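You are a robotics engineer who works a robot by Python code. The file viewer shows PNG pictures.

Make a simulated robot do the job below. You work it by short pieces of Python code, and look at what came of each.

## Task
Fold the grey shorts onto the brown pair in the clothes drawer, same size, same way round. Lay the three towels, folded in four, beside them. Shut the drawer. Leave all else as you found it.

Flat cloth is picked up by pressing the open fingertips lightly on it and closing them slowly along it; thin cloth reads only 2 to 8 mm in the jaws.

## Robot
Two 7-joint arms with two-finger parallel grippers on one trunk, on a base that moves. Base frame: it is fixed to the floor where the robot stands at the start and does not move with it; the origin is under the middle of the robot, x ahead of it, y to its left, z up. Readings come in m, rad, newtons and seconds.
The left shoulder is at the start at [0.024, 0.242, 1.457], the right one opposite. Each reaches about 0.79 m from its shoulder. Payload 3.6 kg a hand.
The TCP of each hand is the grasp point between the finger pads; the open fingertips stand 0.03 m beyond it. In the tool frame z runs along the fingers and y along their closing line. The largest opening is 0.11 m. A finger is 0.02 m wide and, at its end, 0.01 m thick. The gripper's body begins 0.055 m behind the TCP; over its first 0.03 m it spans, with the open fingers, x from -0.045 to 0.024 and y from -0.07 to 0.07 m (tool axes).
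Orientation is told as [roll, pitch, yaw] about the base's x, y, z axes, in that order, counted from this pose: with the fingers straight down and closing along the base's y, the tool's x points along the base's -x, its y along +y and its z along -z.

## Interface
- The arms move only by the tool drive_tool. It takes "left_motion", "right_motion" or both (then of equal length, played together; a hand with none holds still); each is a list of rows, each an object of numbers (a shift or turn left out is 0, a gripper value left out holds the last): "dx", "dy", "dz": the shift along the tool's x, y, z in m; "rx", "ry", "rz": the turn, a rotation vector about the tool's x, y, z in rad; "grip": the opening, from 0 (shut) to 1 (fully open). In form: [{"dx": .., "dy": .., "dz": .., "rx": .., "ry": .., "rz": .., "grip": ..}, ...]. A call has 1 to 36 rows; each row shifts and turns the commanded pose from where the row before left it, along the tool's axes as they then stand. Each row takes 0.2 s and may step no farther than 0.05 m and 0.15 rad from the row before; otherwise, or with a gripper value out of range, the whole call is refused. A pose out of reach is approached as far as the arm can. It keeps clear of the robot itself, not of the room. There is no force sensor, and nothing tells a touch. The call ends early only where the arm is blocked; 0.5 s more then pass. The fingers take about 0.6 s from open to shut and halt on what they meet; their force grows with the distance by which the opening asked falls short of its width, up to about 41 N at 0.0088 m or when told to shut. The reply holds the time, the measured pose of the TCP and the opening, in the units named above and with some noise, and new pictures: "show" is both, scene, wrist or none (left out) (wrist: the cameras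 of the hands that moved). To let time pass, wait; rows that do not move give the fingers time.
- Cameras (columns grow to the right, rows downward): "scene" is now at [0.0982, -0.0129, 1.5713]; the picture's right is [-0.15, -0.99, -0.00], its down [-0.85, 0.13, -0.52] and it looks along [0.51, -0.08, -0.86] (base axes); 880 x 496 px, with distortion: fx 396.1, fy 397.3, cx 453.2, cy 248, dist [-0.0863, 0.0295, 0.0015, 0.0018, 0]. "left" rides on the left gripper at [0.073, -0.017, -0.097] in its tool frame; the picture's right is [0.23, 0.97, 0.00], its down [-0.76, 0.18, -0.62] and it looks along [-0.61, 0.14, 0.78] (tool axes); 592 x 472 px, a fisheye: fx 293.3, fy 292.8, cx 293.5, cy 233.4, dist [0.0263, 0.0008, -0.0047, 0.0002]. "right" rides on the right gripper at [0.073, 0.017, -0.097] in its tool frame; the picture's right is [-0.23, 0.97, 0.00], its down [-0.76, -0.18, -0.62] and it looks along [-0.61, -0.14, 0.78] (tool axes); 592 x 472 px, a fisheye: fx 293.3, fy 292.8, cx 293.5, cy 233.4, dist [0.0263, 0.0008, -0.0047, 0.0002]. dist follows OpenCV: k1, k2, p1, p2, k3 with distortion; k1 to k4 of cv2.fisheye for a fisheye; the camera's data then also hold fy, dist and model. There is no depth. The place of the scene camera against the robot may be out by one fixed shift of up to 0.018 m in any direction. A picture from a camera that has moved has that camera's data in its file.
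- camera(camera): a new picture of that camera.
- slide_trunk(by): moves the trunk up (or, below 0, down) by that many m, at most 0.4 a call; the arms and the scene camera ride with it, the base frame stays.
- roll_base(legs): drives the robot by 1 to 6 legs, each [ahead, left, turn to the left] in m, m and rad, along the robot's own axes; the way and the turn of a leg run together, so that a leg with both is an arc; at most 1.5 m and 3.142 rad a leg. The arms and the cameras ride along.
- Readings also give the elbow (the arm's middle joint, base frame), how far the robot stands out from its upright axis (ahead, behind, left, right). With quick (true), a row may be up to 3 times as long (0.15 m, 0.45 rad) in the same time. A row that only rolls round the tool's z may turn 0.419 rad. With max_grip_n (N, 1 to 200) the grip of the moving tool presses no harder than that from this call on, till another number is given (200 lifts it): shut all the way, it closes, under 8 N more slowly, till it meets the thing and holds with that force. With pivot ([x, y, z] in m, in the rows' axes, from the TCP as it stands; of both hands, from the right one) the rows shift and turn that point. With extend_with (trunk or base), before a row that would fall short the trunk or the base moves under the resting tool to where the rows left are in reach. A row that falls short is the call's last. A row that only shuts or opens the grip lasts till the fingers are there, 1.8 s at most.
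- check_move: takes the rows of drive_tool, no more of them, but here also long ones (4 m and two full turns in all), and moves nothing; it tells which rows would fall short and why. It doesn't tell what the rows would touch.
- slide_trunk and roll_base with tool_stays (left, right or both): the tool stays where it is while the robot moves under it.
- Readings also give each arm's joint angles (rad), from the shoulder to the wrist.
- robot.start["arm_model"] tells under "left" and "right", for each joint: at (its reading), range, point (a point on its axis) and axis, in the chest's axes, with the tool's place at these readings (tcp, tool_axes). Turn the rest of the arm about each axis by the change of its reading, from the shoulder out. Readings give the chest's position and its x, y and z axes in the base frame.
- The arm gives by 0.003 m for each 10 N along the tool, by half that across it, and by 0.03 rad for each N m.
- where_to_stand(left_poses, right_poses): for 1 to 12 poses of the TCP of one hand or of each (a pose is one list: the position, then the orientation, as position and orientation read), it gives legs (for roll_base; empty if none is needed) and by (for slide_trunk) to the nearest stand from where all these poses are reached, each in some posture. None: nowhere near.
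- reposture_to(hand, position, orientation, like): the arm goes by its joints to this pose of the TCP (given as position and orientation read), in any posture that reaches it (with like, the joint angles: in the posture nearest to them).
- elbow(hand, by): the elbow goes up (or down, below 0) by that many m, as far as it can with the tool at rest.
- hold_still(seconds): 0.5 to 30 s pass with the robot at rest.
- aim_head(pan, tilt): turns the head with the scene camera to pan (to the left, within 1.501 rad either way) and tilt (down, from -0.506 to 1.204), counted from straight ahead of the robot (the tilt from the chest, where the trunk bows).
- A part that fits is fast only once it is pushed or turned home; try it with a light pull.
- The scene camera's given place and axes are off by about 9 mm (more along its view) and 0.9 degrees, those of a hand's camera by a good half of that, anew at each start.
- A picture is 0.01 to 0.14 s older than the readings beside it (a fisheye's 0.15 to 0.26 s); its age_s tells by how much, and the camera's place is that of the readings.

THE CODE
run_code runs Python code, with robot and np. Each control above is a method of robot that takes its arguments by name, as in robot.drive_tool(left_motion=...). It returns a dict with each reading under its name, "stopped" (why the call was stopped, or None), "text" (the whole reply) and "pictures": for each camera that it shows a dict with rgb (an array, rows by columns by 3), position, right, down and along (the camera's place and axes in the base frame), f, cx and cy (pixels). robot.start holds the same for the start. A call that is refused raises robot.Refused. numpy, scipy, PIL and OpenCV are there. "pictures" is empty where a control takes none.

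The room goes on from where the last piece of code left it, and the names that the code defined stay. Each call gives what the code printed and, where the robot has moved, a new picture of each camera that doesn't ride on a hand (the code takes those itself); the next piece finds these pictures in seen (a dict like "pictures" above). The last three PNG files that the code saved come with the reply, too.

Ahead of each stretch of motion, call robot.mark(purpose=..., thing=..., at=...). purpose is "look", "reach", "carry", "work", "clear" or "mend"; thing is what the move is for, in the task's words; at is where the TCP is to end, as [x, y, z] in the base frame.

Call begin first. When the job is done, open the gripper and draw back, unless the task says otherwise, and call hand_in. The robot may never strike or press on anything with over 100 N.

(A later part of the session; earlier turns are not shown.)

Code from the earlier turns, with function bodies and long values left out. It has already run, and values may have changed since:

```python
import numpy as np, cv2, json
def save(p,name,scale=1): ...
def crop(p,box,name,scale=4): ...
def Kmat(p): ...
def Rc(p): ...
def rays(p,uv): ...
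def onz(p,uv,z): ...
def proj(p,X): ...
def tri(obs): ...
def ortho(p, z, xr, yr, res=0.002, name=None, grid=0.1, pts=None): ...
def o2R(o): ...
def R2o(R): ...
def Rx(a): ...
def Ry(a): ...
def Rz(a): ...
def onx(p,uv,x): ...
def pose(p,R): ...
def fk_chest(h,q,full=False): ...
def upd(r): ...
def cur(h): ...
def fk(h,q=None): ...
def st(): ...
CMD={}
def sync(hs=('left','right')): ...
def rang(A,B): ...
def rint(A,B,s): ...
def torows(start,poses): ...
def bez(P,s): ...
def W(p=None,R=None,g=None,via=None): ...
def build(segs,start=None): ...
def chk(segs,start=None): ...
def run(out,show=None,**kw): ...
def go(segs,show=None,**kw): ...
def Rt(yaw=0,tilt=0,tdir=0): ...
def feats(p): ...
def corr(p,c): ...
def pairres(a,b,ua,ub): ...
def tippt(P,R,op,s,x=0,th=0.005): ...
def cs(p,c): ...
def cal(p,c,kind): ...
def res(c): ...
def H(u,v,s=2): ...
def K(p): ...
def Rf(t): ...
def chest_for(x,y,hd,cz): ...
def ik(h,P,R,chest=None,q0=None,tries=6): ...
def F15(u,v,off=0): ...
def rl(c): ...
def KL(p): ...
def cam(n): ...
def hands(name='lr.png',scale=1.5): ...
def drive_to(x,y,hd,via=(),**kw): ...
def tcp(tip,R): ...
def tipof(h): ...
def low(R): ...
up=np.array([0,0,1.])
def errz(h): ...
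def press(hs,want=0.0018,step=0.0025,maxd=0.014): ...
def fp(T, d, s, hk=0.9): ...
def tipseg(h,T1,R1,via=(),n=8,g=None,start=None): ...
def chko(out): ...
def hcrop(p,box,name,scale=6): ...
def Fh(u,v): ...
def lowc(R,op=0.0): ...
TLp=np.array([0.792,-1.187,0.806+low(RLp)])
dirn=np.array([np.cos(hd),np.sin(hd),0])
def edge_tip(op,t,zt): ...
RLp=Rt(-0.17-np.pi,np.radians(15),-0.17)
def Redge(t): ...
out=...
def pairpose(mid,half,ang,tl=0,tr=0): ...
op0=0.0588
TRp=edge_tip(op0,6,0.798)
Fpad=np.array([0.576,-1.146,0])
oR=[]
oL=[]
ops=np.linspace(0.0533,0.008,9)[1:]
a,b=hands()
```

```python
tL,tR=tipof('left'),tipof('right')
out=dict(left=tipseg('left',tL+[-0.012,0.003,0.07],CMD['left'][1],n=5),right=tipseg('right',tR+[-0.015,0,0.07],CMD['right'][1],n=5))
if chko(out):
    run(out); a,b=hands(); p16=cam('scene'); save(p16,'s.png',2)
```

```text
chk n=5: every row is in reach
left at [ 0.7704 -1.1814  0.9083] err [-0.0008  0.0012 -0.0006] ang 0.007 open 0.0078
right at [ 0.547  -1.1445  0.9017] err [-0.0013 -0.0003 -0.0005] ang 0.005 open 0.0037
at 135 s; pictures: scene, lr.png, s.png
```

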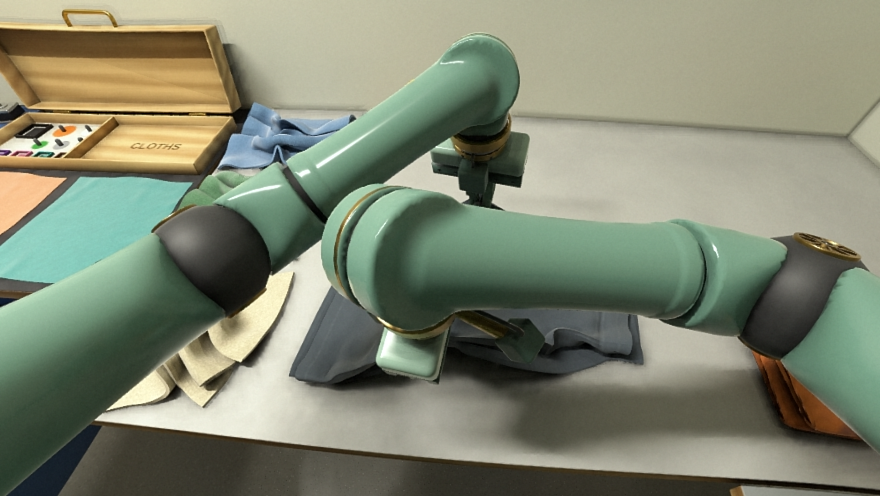

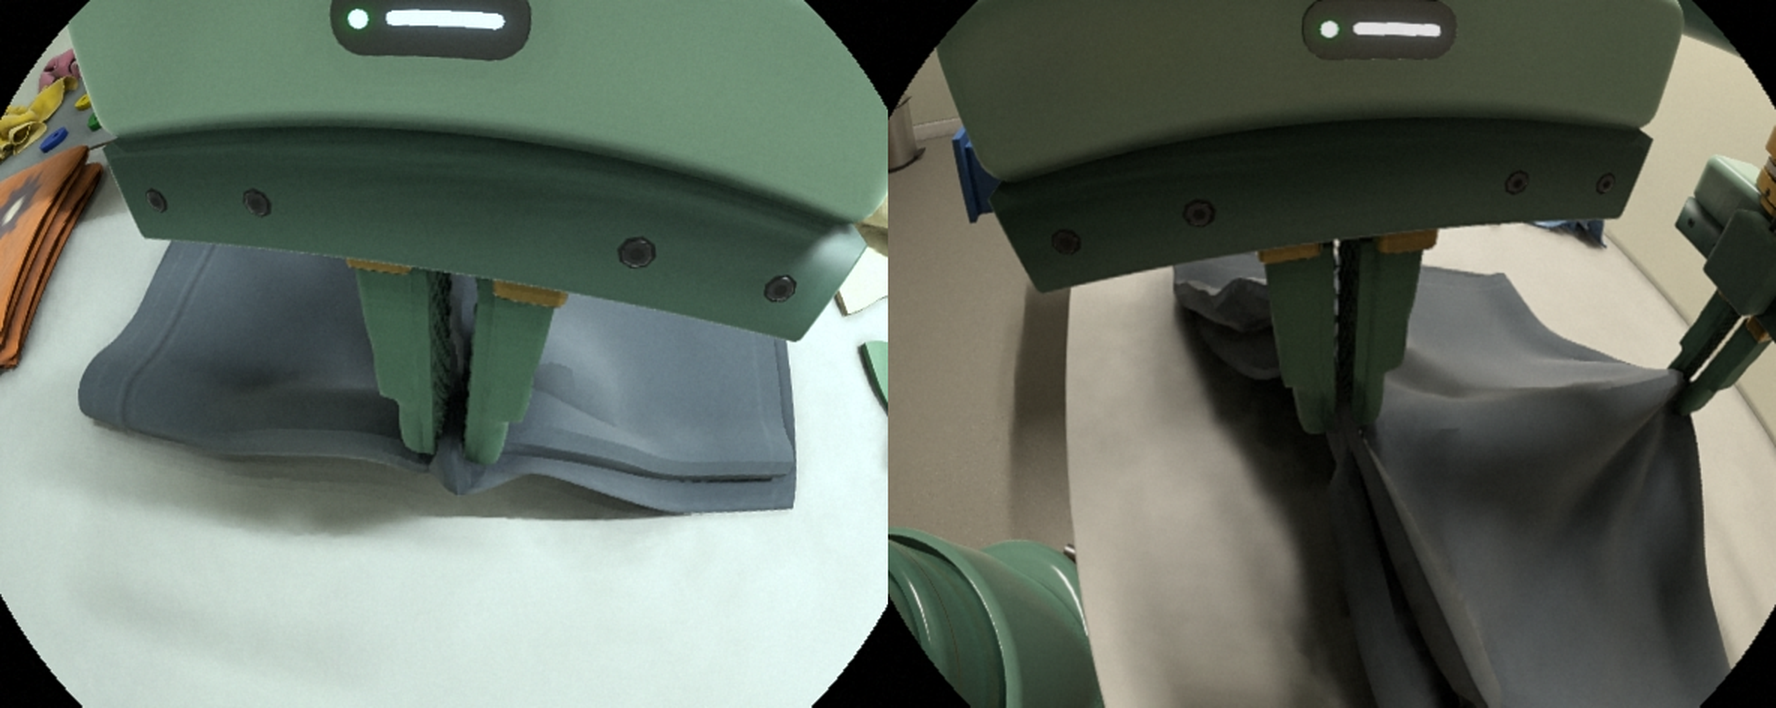

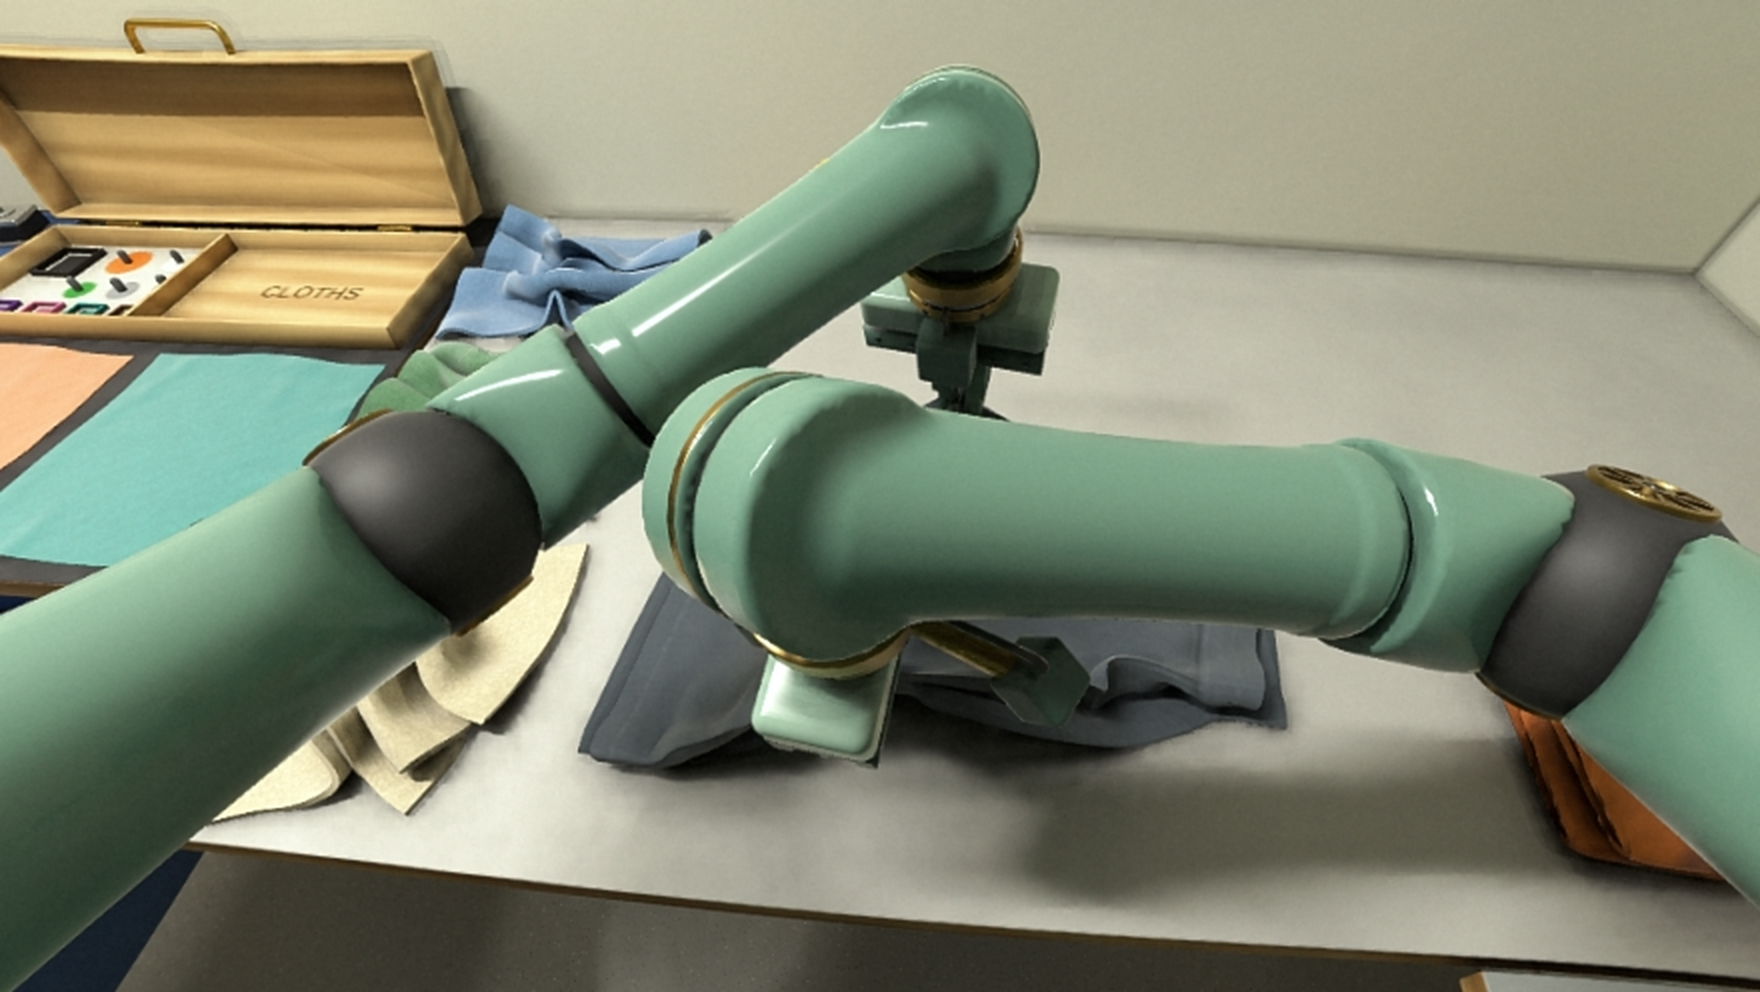

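```python
def pairpath(p0,p1,n):
    o=dict(left=[],right=[])
    for i in range(1,n+1):
        s=i/n; v=[(1-s)*np.array(x,float)+s*np.array(y,float) for x,y in zip(p0,p1)]
        l,r_=pairpose(v[0],float(v[1]),float(v[2]),float(v[3]),float(v[4])); o['left'].append(l); o['right'].append(r_)
    return o
tL,tR=tipof('left'),tipof('right'); d=tL-tR
P0=((tL+tR)/2,np.linalg.norm(d[:2])/2,-0.16,np.radians(15),np.radians(15)); print(P0)
P1=([0.645,-1.165,0.955],0.114,0.1,np.radians(14),np.radians(15))
out=pairpath(P0,P1,5)
if chko(out):
    run(out); r=upd(robot.slide_trunk(by=0.15)); sync(); st()
    tL,tR=tipof('left'),tipof('right'); P1=((tL+tR)/2,0.114,0.1,np.radians(14),np.radians(15))
    P2=([0.57,-1.186,1.105],0.114,np.pi/2,np.radians(3),np.radians(15))
    out=pairpath(P1,P2,13)
    if chko(out): run(out)
    a,b=hands(); p16=cam('scene'); save(p16,'s.png',2); st()
```

```text
(array([ 0.6665, -1.1642,  0.876 ]), np.float64(0.1132158093923111), -0.16, np.float64(0.2617993877991494), np.float64(0.2617993877991494))
chk n=5: every row is in reach
left at [ 0.7508 -1.1533  0.9833] err [-0.0004  0.001  -0.0008] ang 0.005 open 0.0078
right at [ 0.5231 -1.1777  0.984 ] err [-0.0007 -0.0005  0.    ] ang 0.005 open 0.0037
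left [ 0.7512 -1.1537  1.1322] [ 0.     0.246 -3.037] open 0.0078 q [ 1.4   0.05 -1.07  1.08  1.65 -2.14 -1.45] elb [ 0.51 -0.96  1.25]
right [ 0.5238 -1.1777  1.1326] [-0.265  0.002  1.676] open 0.0037 q [ 1.9   0.19 -1.77  2.02  1.96 -1.63  0.66] elb [ 0.5  -1.46  1.38]
t 139.2 base [0.1591, -1.1862, -0.004] chest [0.1829, -1.1888, 1.3062] [0.998, -0.0003, -0.0629] out [0.66, 0.3, 0.31, 0.34] trunk [-0.419, 0.344]
chk n=13: every row is in reach
left at [ 0.5703 -1.0728  1.1364] err [0.0003 0.0008 0.0014] ang 0.010 open 0.0037
right at [ 0.5686 -1.3076  1.135 ] err [-0.0014  0.0002  0.001 ] ang 0.008 open 0.0037
left [ 0.5703 -1.0728  1.1364] [ 0.     0.052 -1.581] open 0.0037 q [ 1.62  0.56 -1.48  1.92  2.29 -2.1   0.5 ] elb [ 0.48 -0.81  1.3 ]
right [ 0.5686 -1.3076  1.135 ] [-0.265 -0.004  3.135] open 0.0037 q [ 1.57  0.74 -1.45  2.    2.16 -1.69 -1.37] elb [ 0.45 -1.62  1.29]
t 142.4 base [0.159, -1.1861, -0.004] chest [0.1822, -1.1892, 1.3053] [0.998, -0.0003, -0.0628] out [0.51, 0.3, 0.44, 0.5] trunk [-0.419, 0.344]
at 143 s; pictures: scene, lr.png, s.png
```

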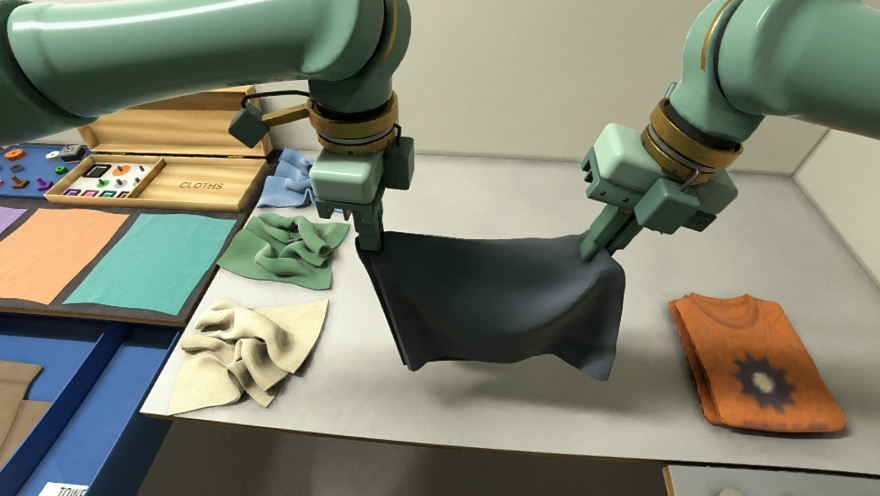

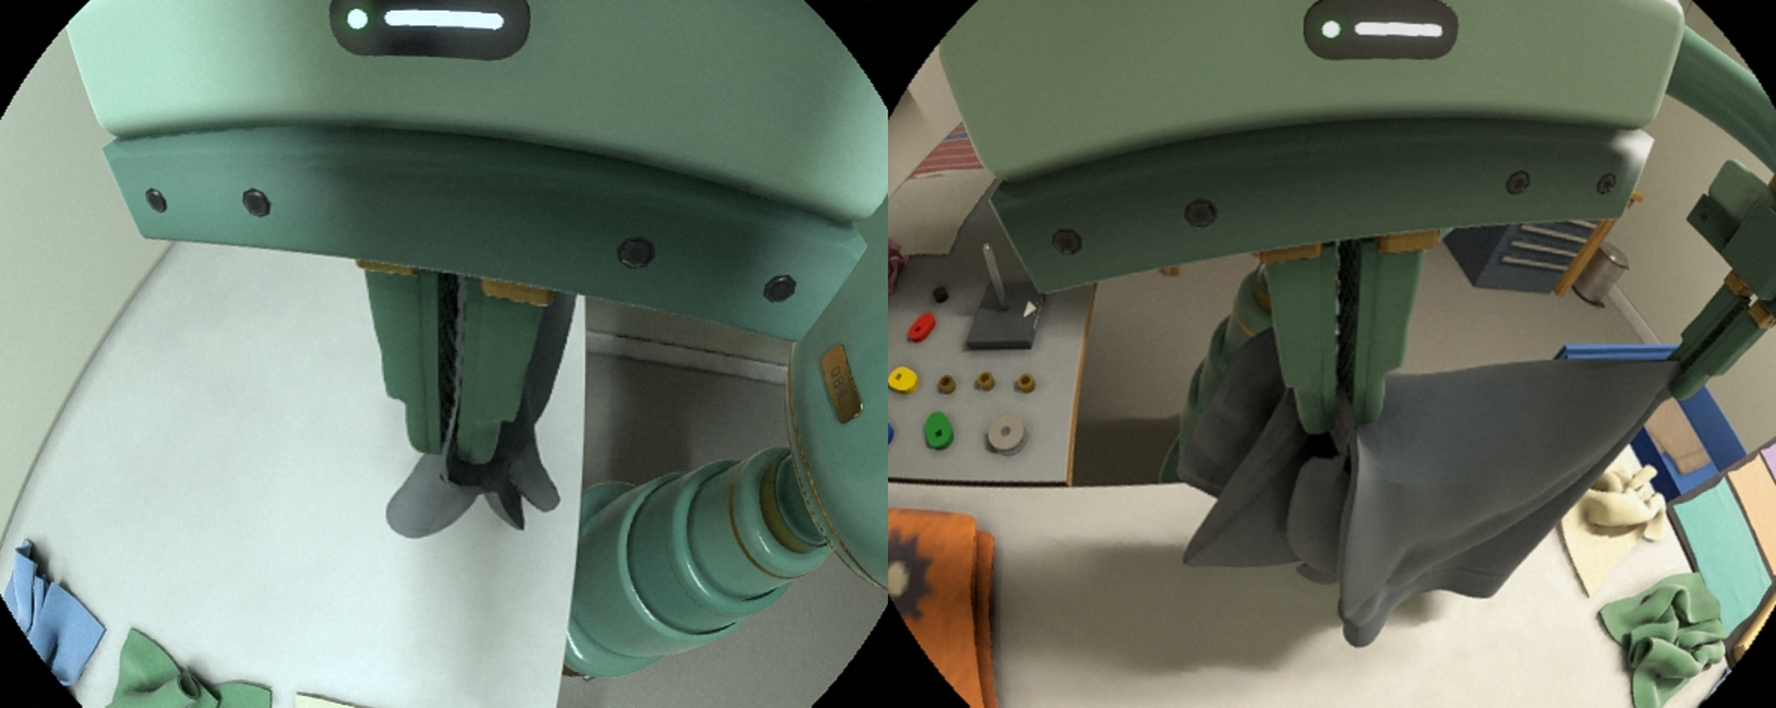

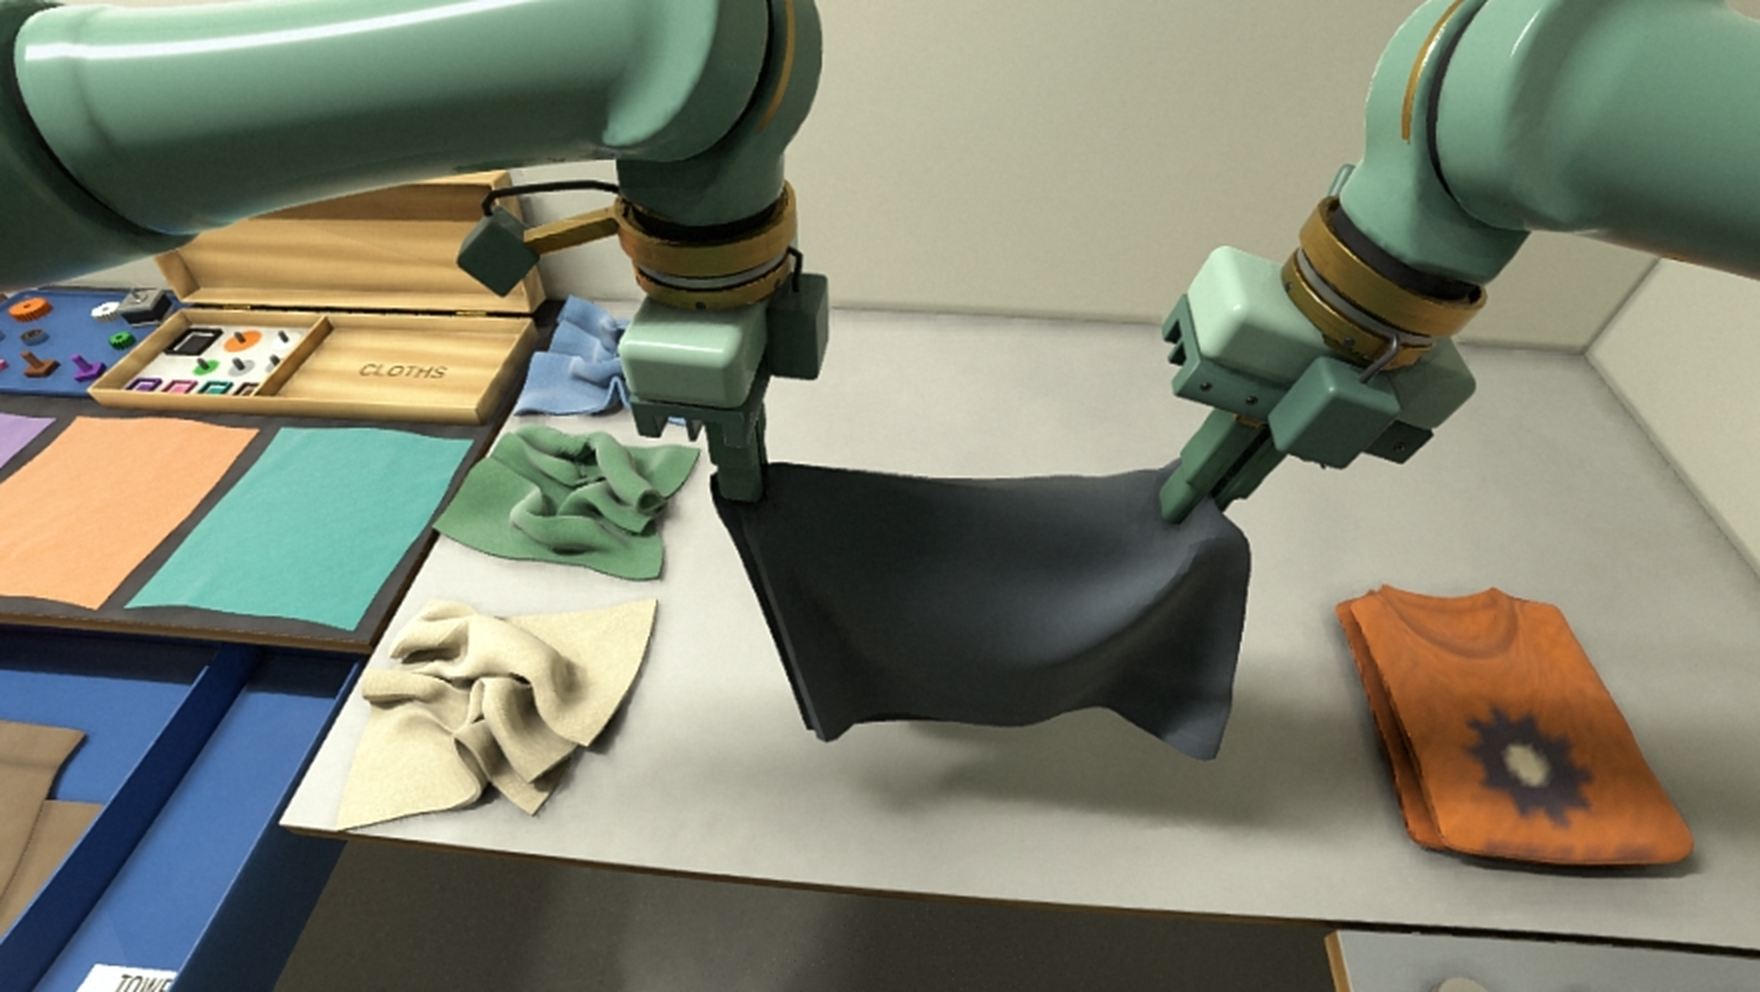

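```python
robot.mark(purpose="carry",thing="grey shorts onto the brown pair",at=[0.285,-0.10,0.725])
r=upd(robot.aim_head(pan=0.0,tilt=1.1))
drive_to(-0.03,-0.212,0.0,via=[(-0.08,-0.98,0.0),(-0.08,-0.45,0.0)]); st()
a,b=hands(); p17=cam('scene'); save(p17,'s.png',2)
ortho(p17,0.655,(0.15,0.7),(-0.7,0.05),0.0007,'o1.png',0.05);
```

```text
[] base [-0.034, -0.2165, 0.0]
left [ 0.3792 -0.0942  1.136 ] [-0.004  0.047 -1.579] open 0.0037 q [ 1.62  0.56 -1.48  1.92  2.3  -2.1   0.5 ] elb [0.29 0.17 1.3 ]
right [ 0.3777 -0.3287  1.1349] [-0.262 -0.006  3.133] open 0.0037 q [ 1.57  0.74 -1.45  2.    2.16 -1.69 -1.37] elb [ 0.26 -0.64  1.29]
t 151.4 base [-0.034, -0.2165, 0.0] chest [-0.0087, -0.2104, 1.3051] [0.998, 0.0008, -0.0631] out [0.51, 0.32, 0.45, 0.49] trunk [-0.419, 0.344]
at 152 s; pictures: scene, lr.png, s.png, o1.png
```

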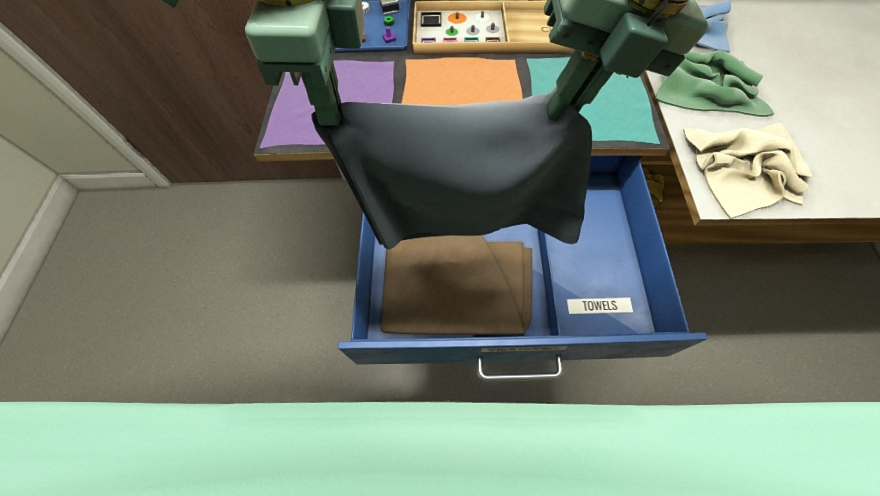

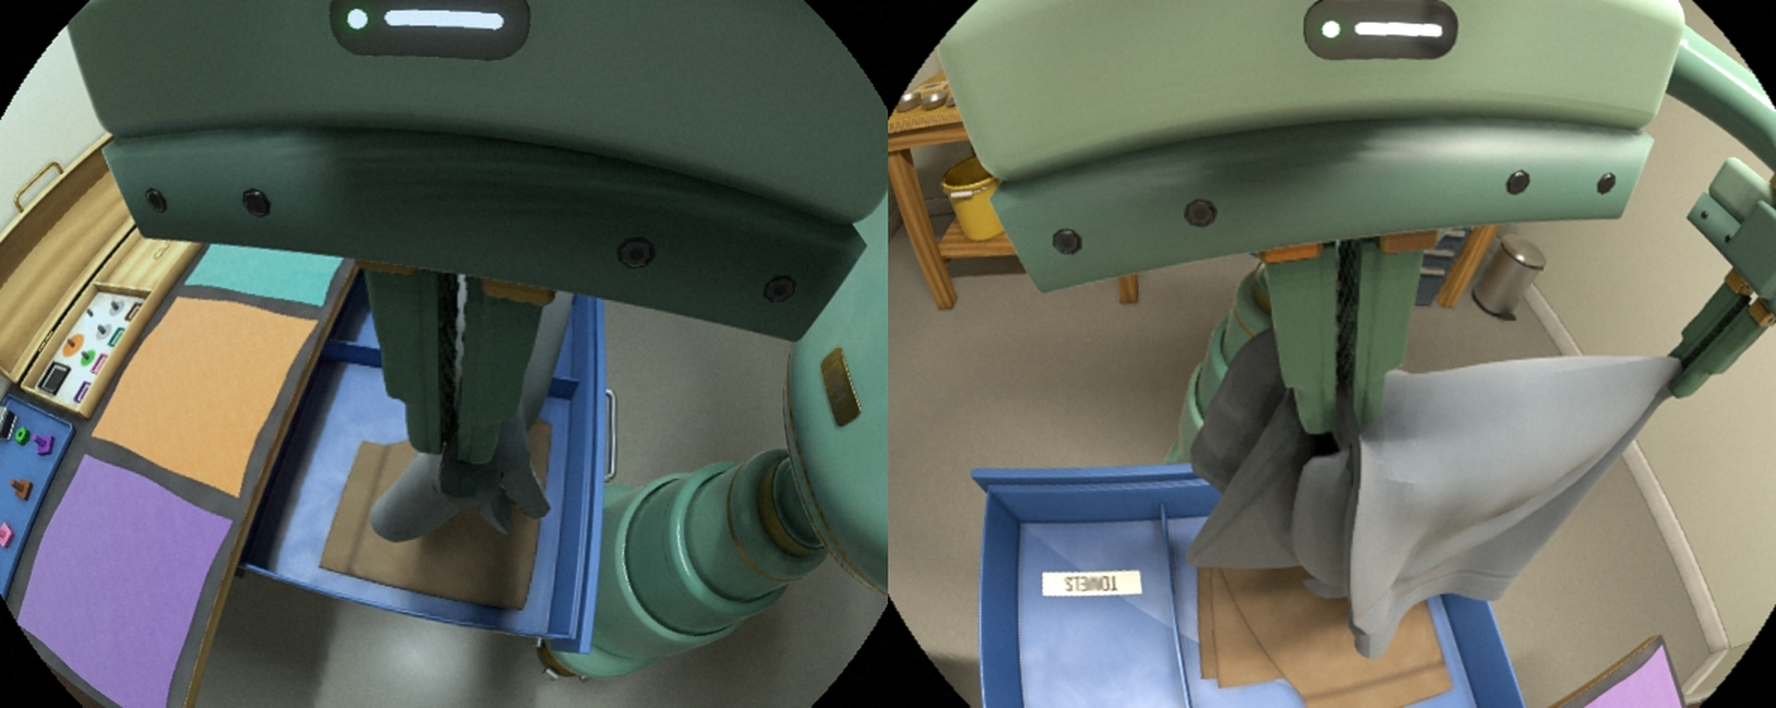

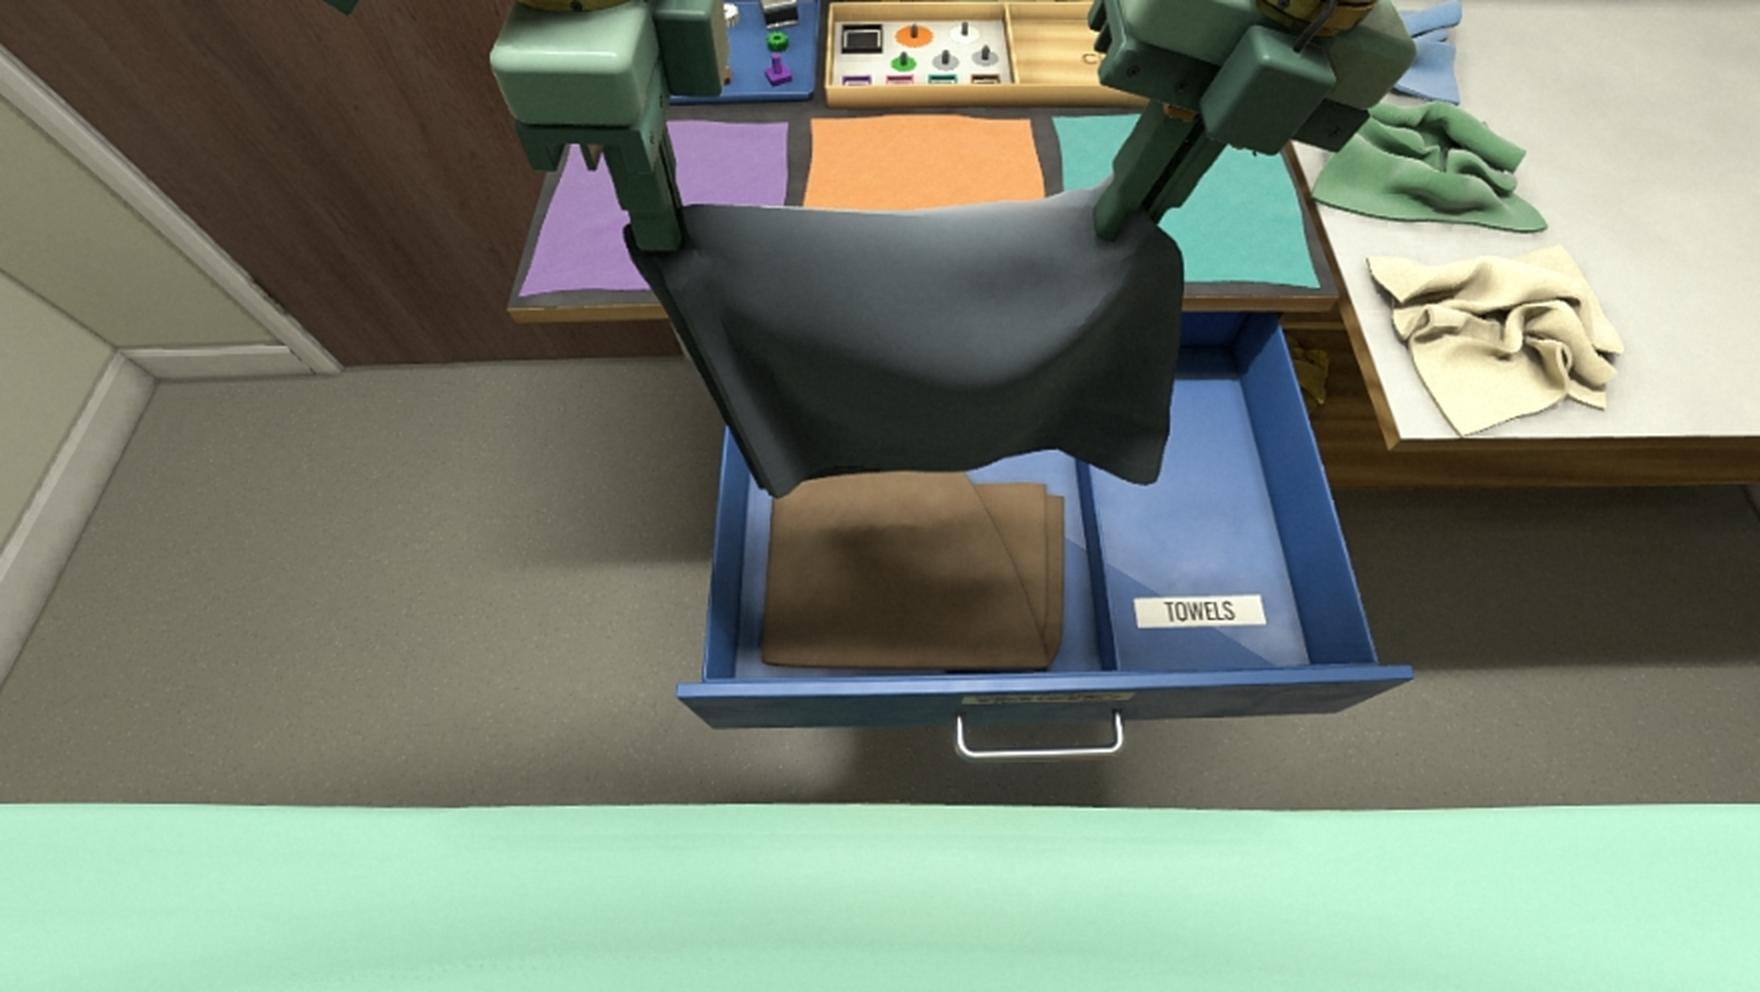

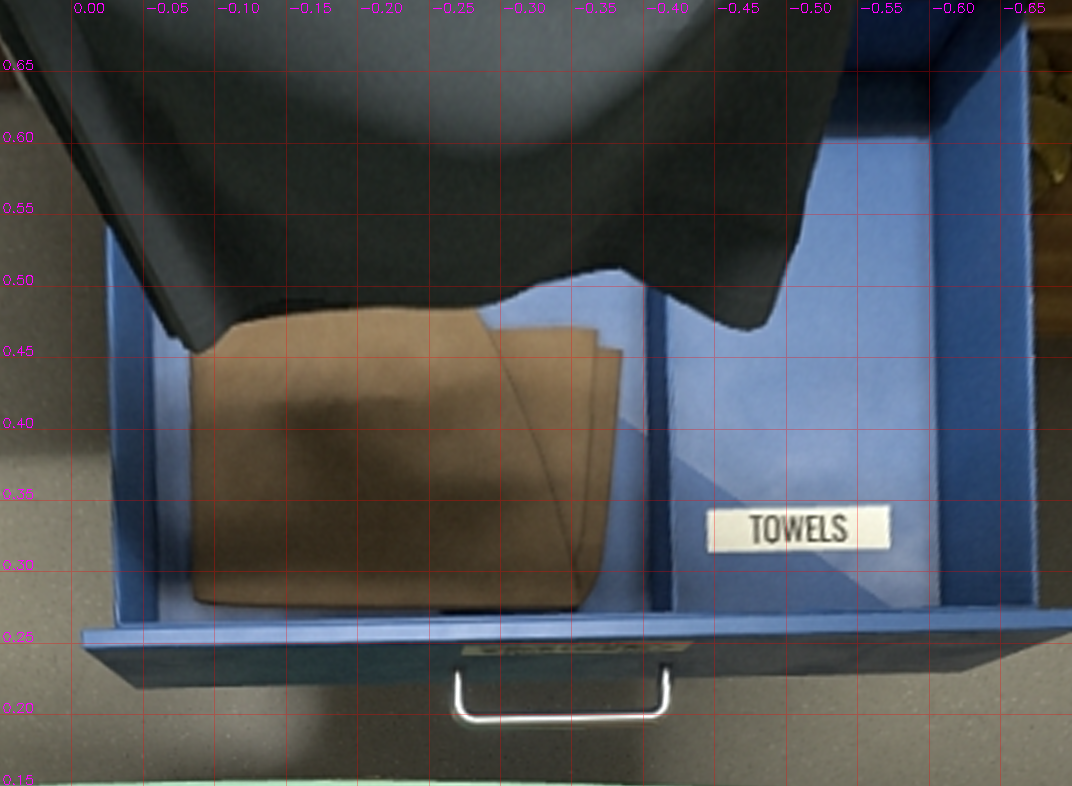

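```python
def pp(mid,half=0.114,ang=np.pi/2,tl=3,tr=15,fw=0):
    d=np.array([np.cos(ang),np.sin(ang),0]); mid=np.array(mid,float); Q=Ry(-np.radians(fw))
    Rl=Q@Rt(ang-np.pi,np.radians(tl),ang); Rr=Q@Rt(ang+np.pi/2,np.radians(tr),ang)
    return (mid+half*d,Rl),(mid-half*d,Rr)
def pseg(out,target,n,vias=((),())):
    for h,(T,R),v in zip(('left','right'),target,vias):
        out.setdefault(h,[]); out[h]+=tipseg(h,T,R,v,n,start=out[h][-1][:2] if out[h] else None)
    return out
ym=-0.209
out={}
pseg(out,pp([0.55,ym,0.965],fw=15),7,([[0.53,ym+0.114,1.07]],[[0.53,ym-0.114,1.07]]))
pseg(out,pp([0.545,ym,0.93],fw=15),2)
pseg(out,pp([0.42,ym,0.80],fw=10,tr=12),7)
if chko(out):
    run(out); a,b=hands(); p17=cam('scene'); save(p17,'s.png',2)
```

```text
chk n=16: every row is in reach
left at [ 0.4146 -0.0993  0.8299] err [-0.0002 -0.0027  0.0004] ang 0.008 open 0.0037
right at [ 0.4146 -0.3318  0.8289] err [-0.0003 -0.0026  0.    ] ang 0.006 open 0.0037
at 159 s; pictures: scene, lr.png, s.png
```

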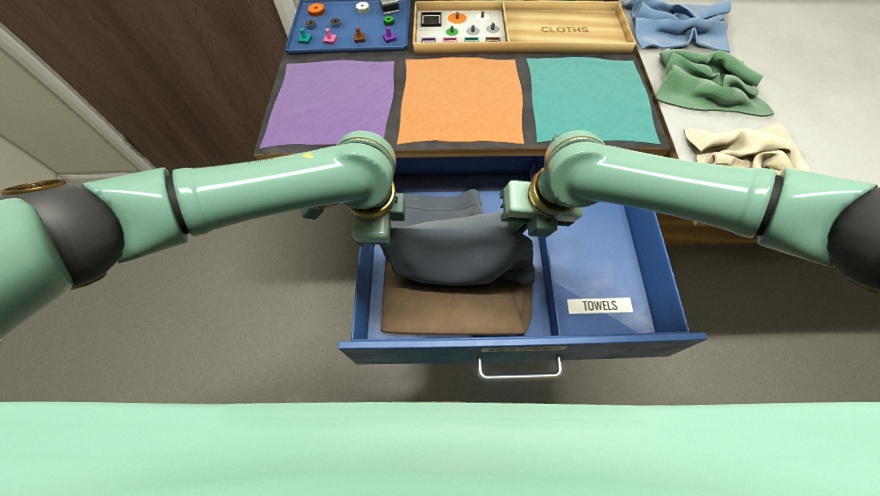

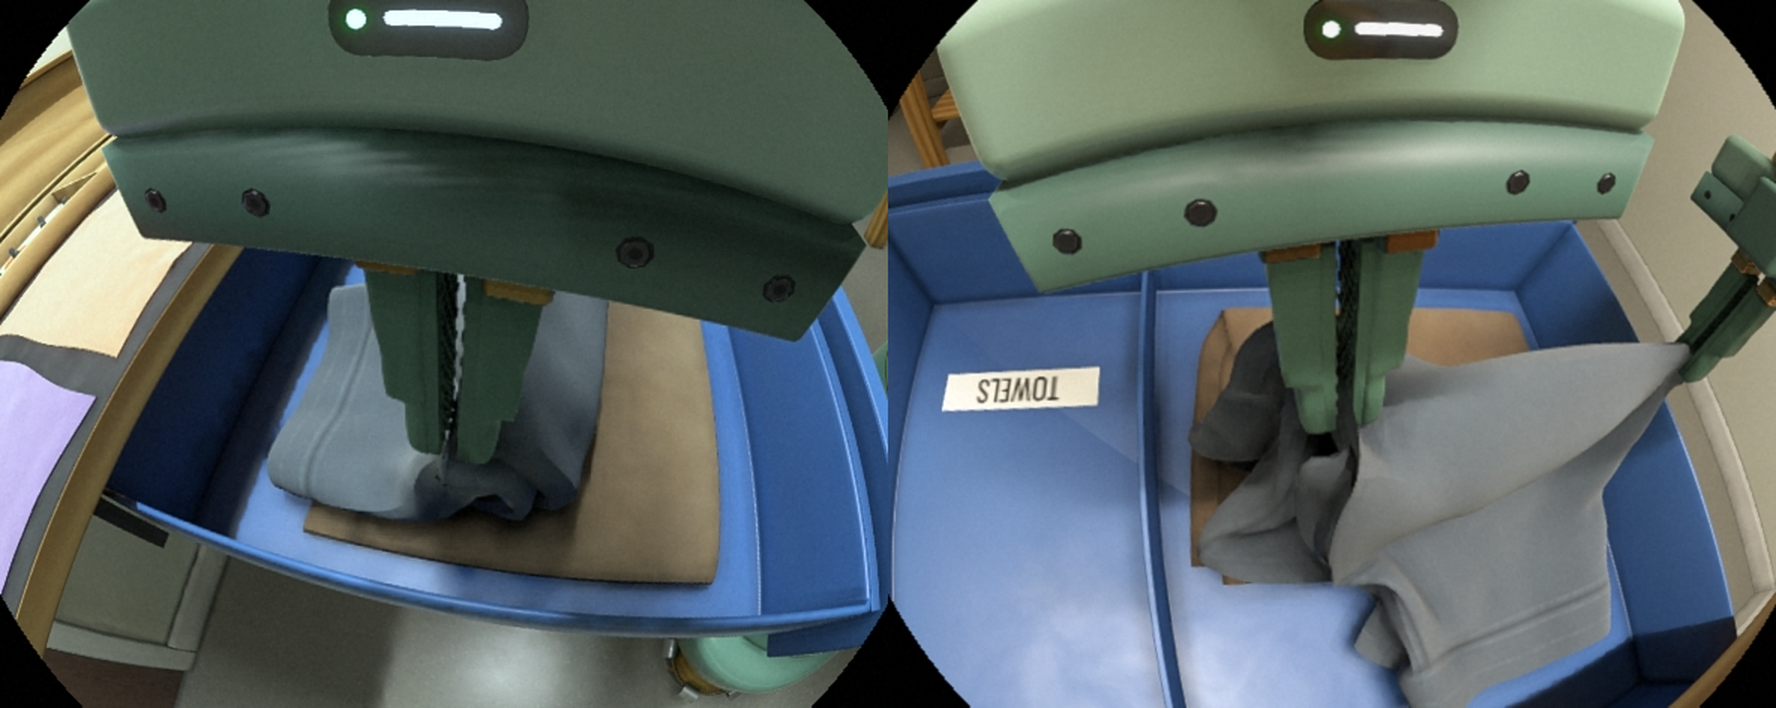

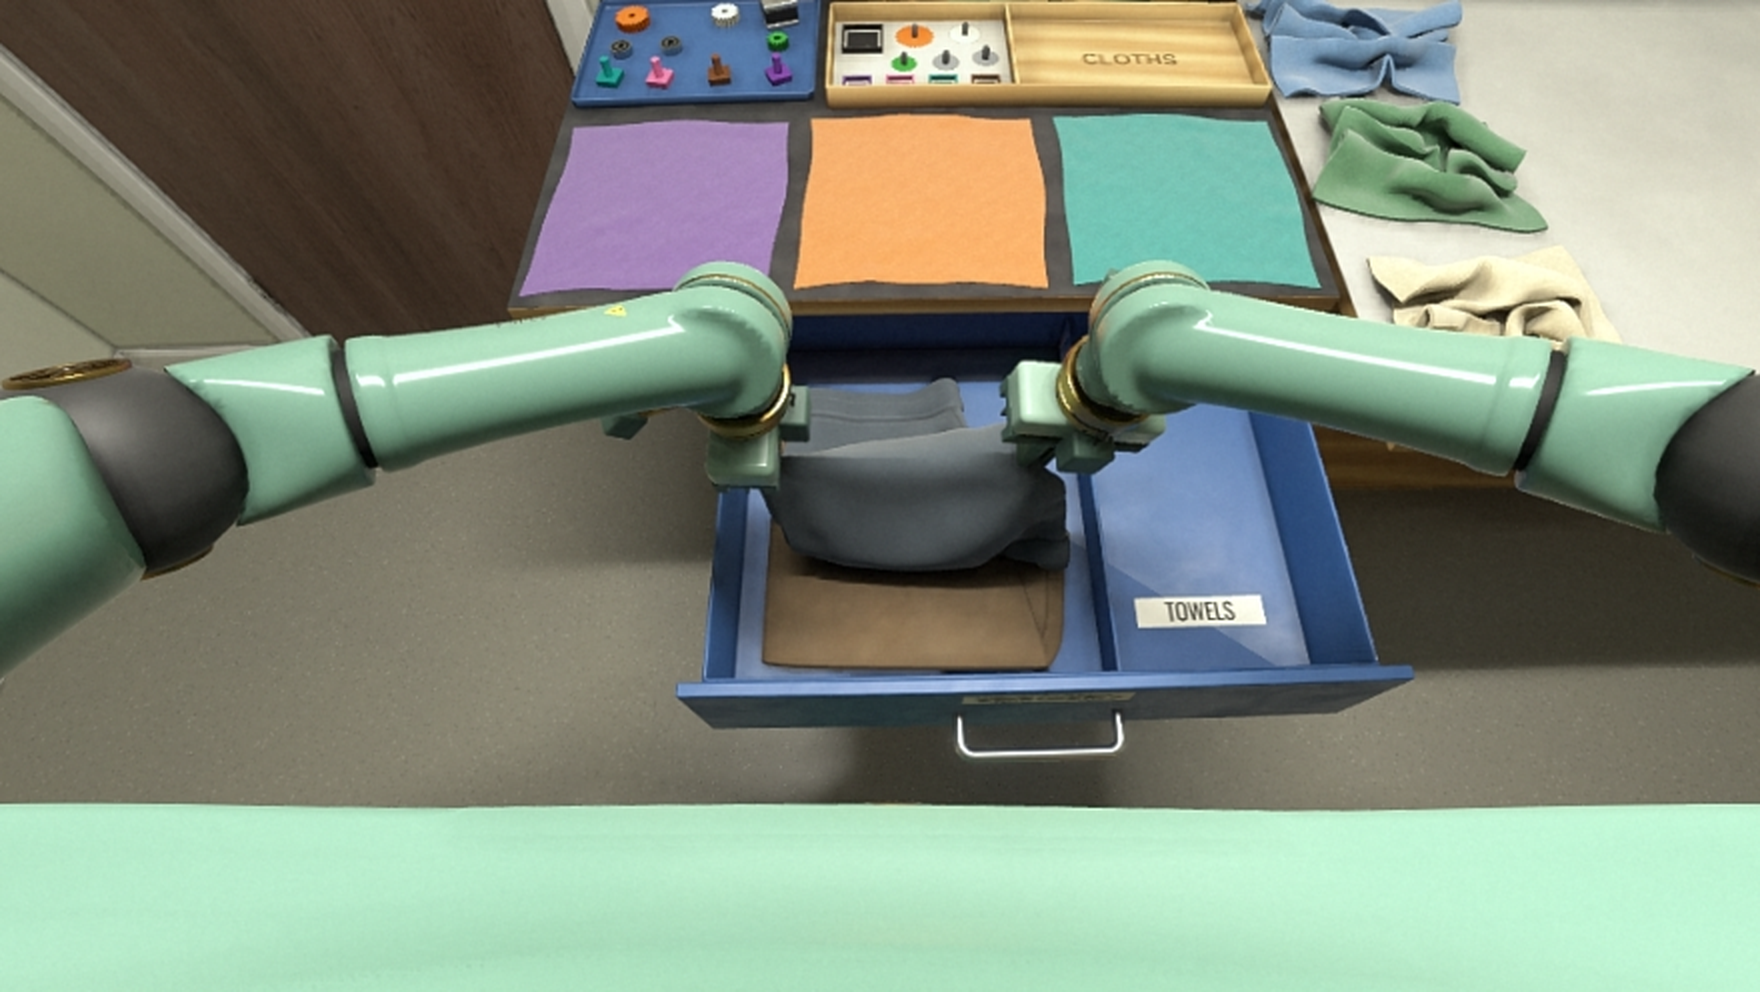

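```python
ym=-0.203
out={}
pseg(out,pp([0.335,ym,0.775],fw=5,tr=8),5)
pseg(out,pp([0.305,ym,0.735],fw=0,tr=6),3)
if chko(out):
    run(out); a,b=hands(); p17=cam('scene'); crop(p17,(330,150,580,360),'c0.png',5)
    ortho(p17,0.67,(0.2,0.7),(-0.5,0.0),0.0006,'o1.png',0.05);
```

```text
chk n=8: every row is in reach
left at [ 0.3053 -0.0932  0.7652] err [ 0.0003 -0.0026  0.0002] ang 0.005 open 0.0037
right at [ 0.3048 -0.3234  0.764 ] err [-0.0002 -0.0033 -0.0008] ang 0.006 open 0.0037
at 161 s; pictures: scene, lr.png, c0.png, o1.png
```

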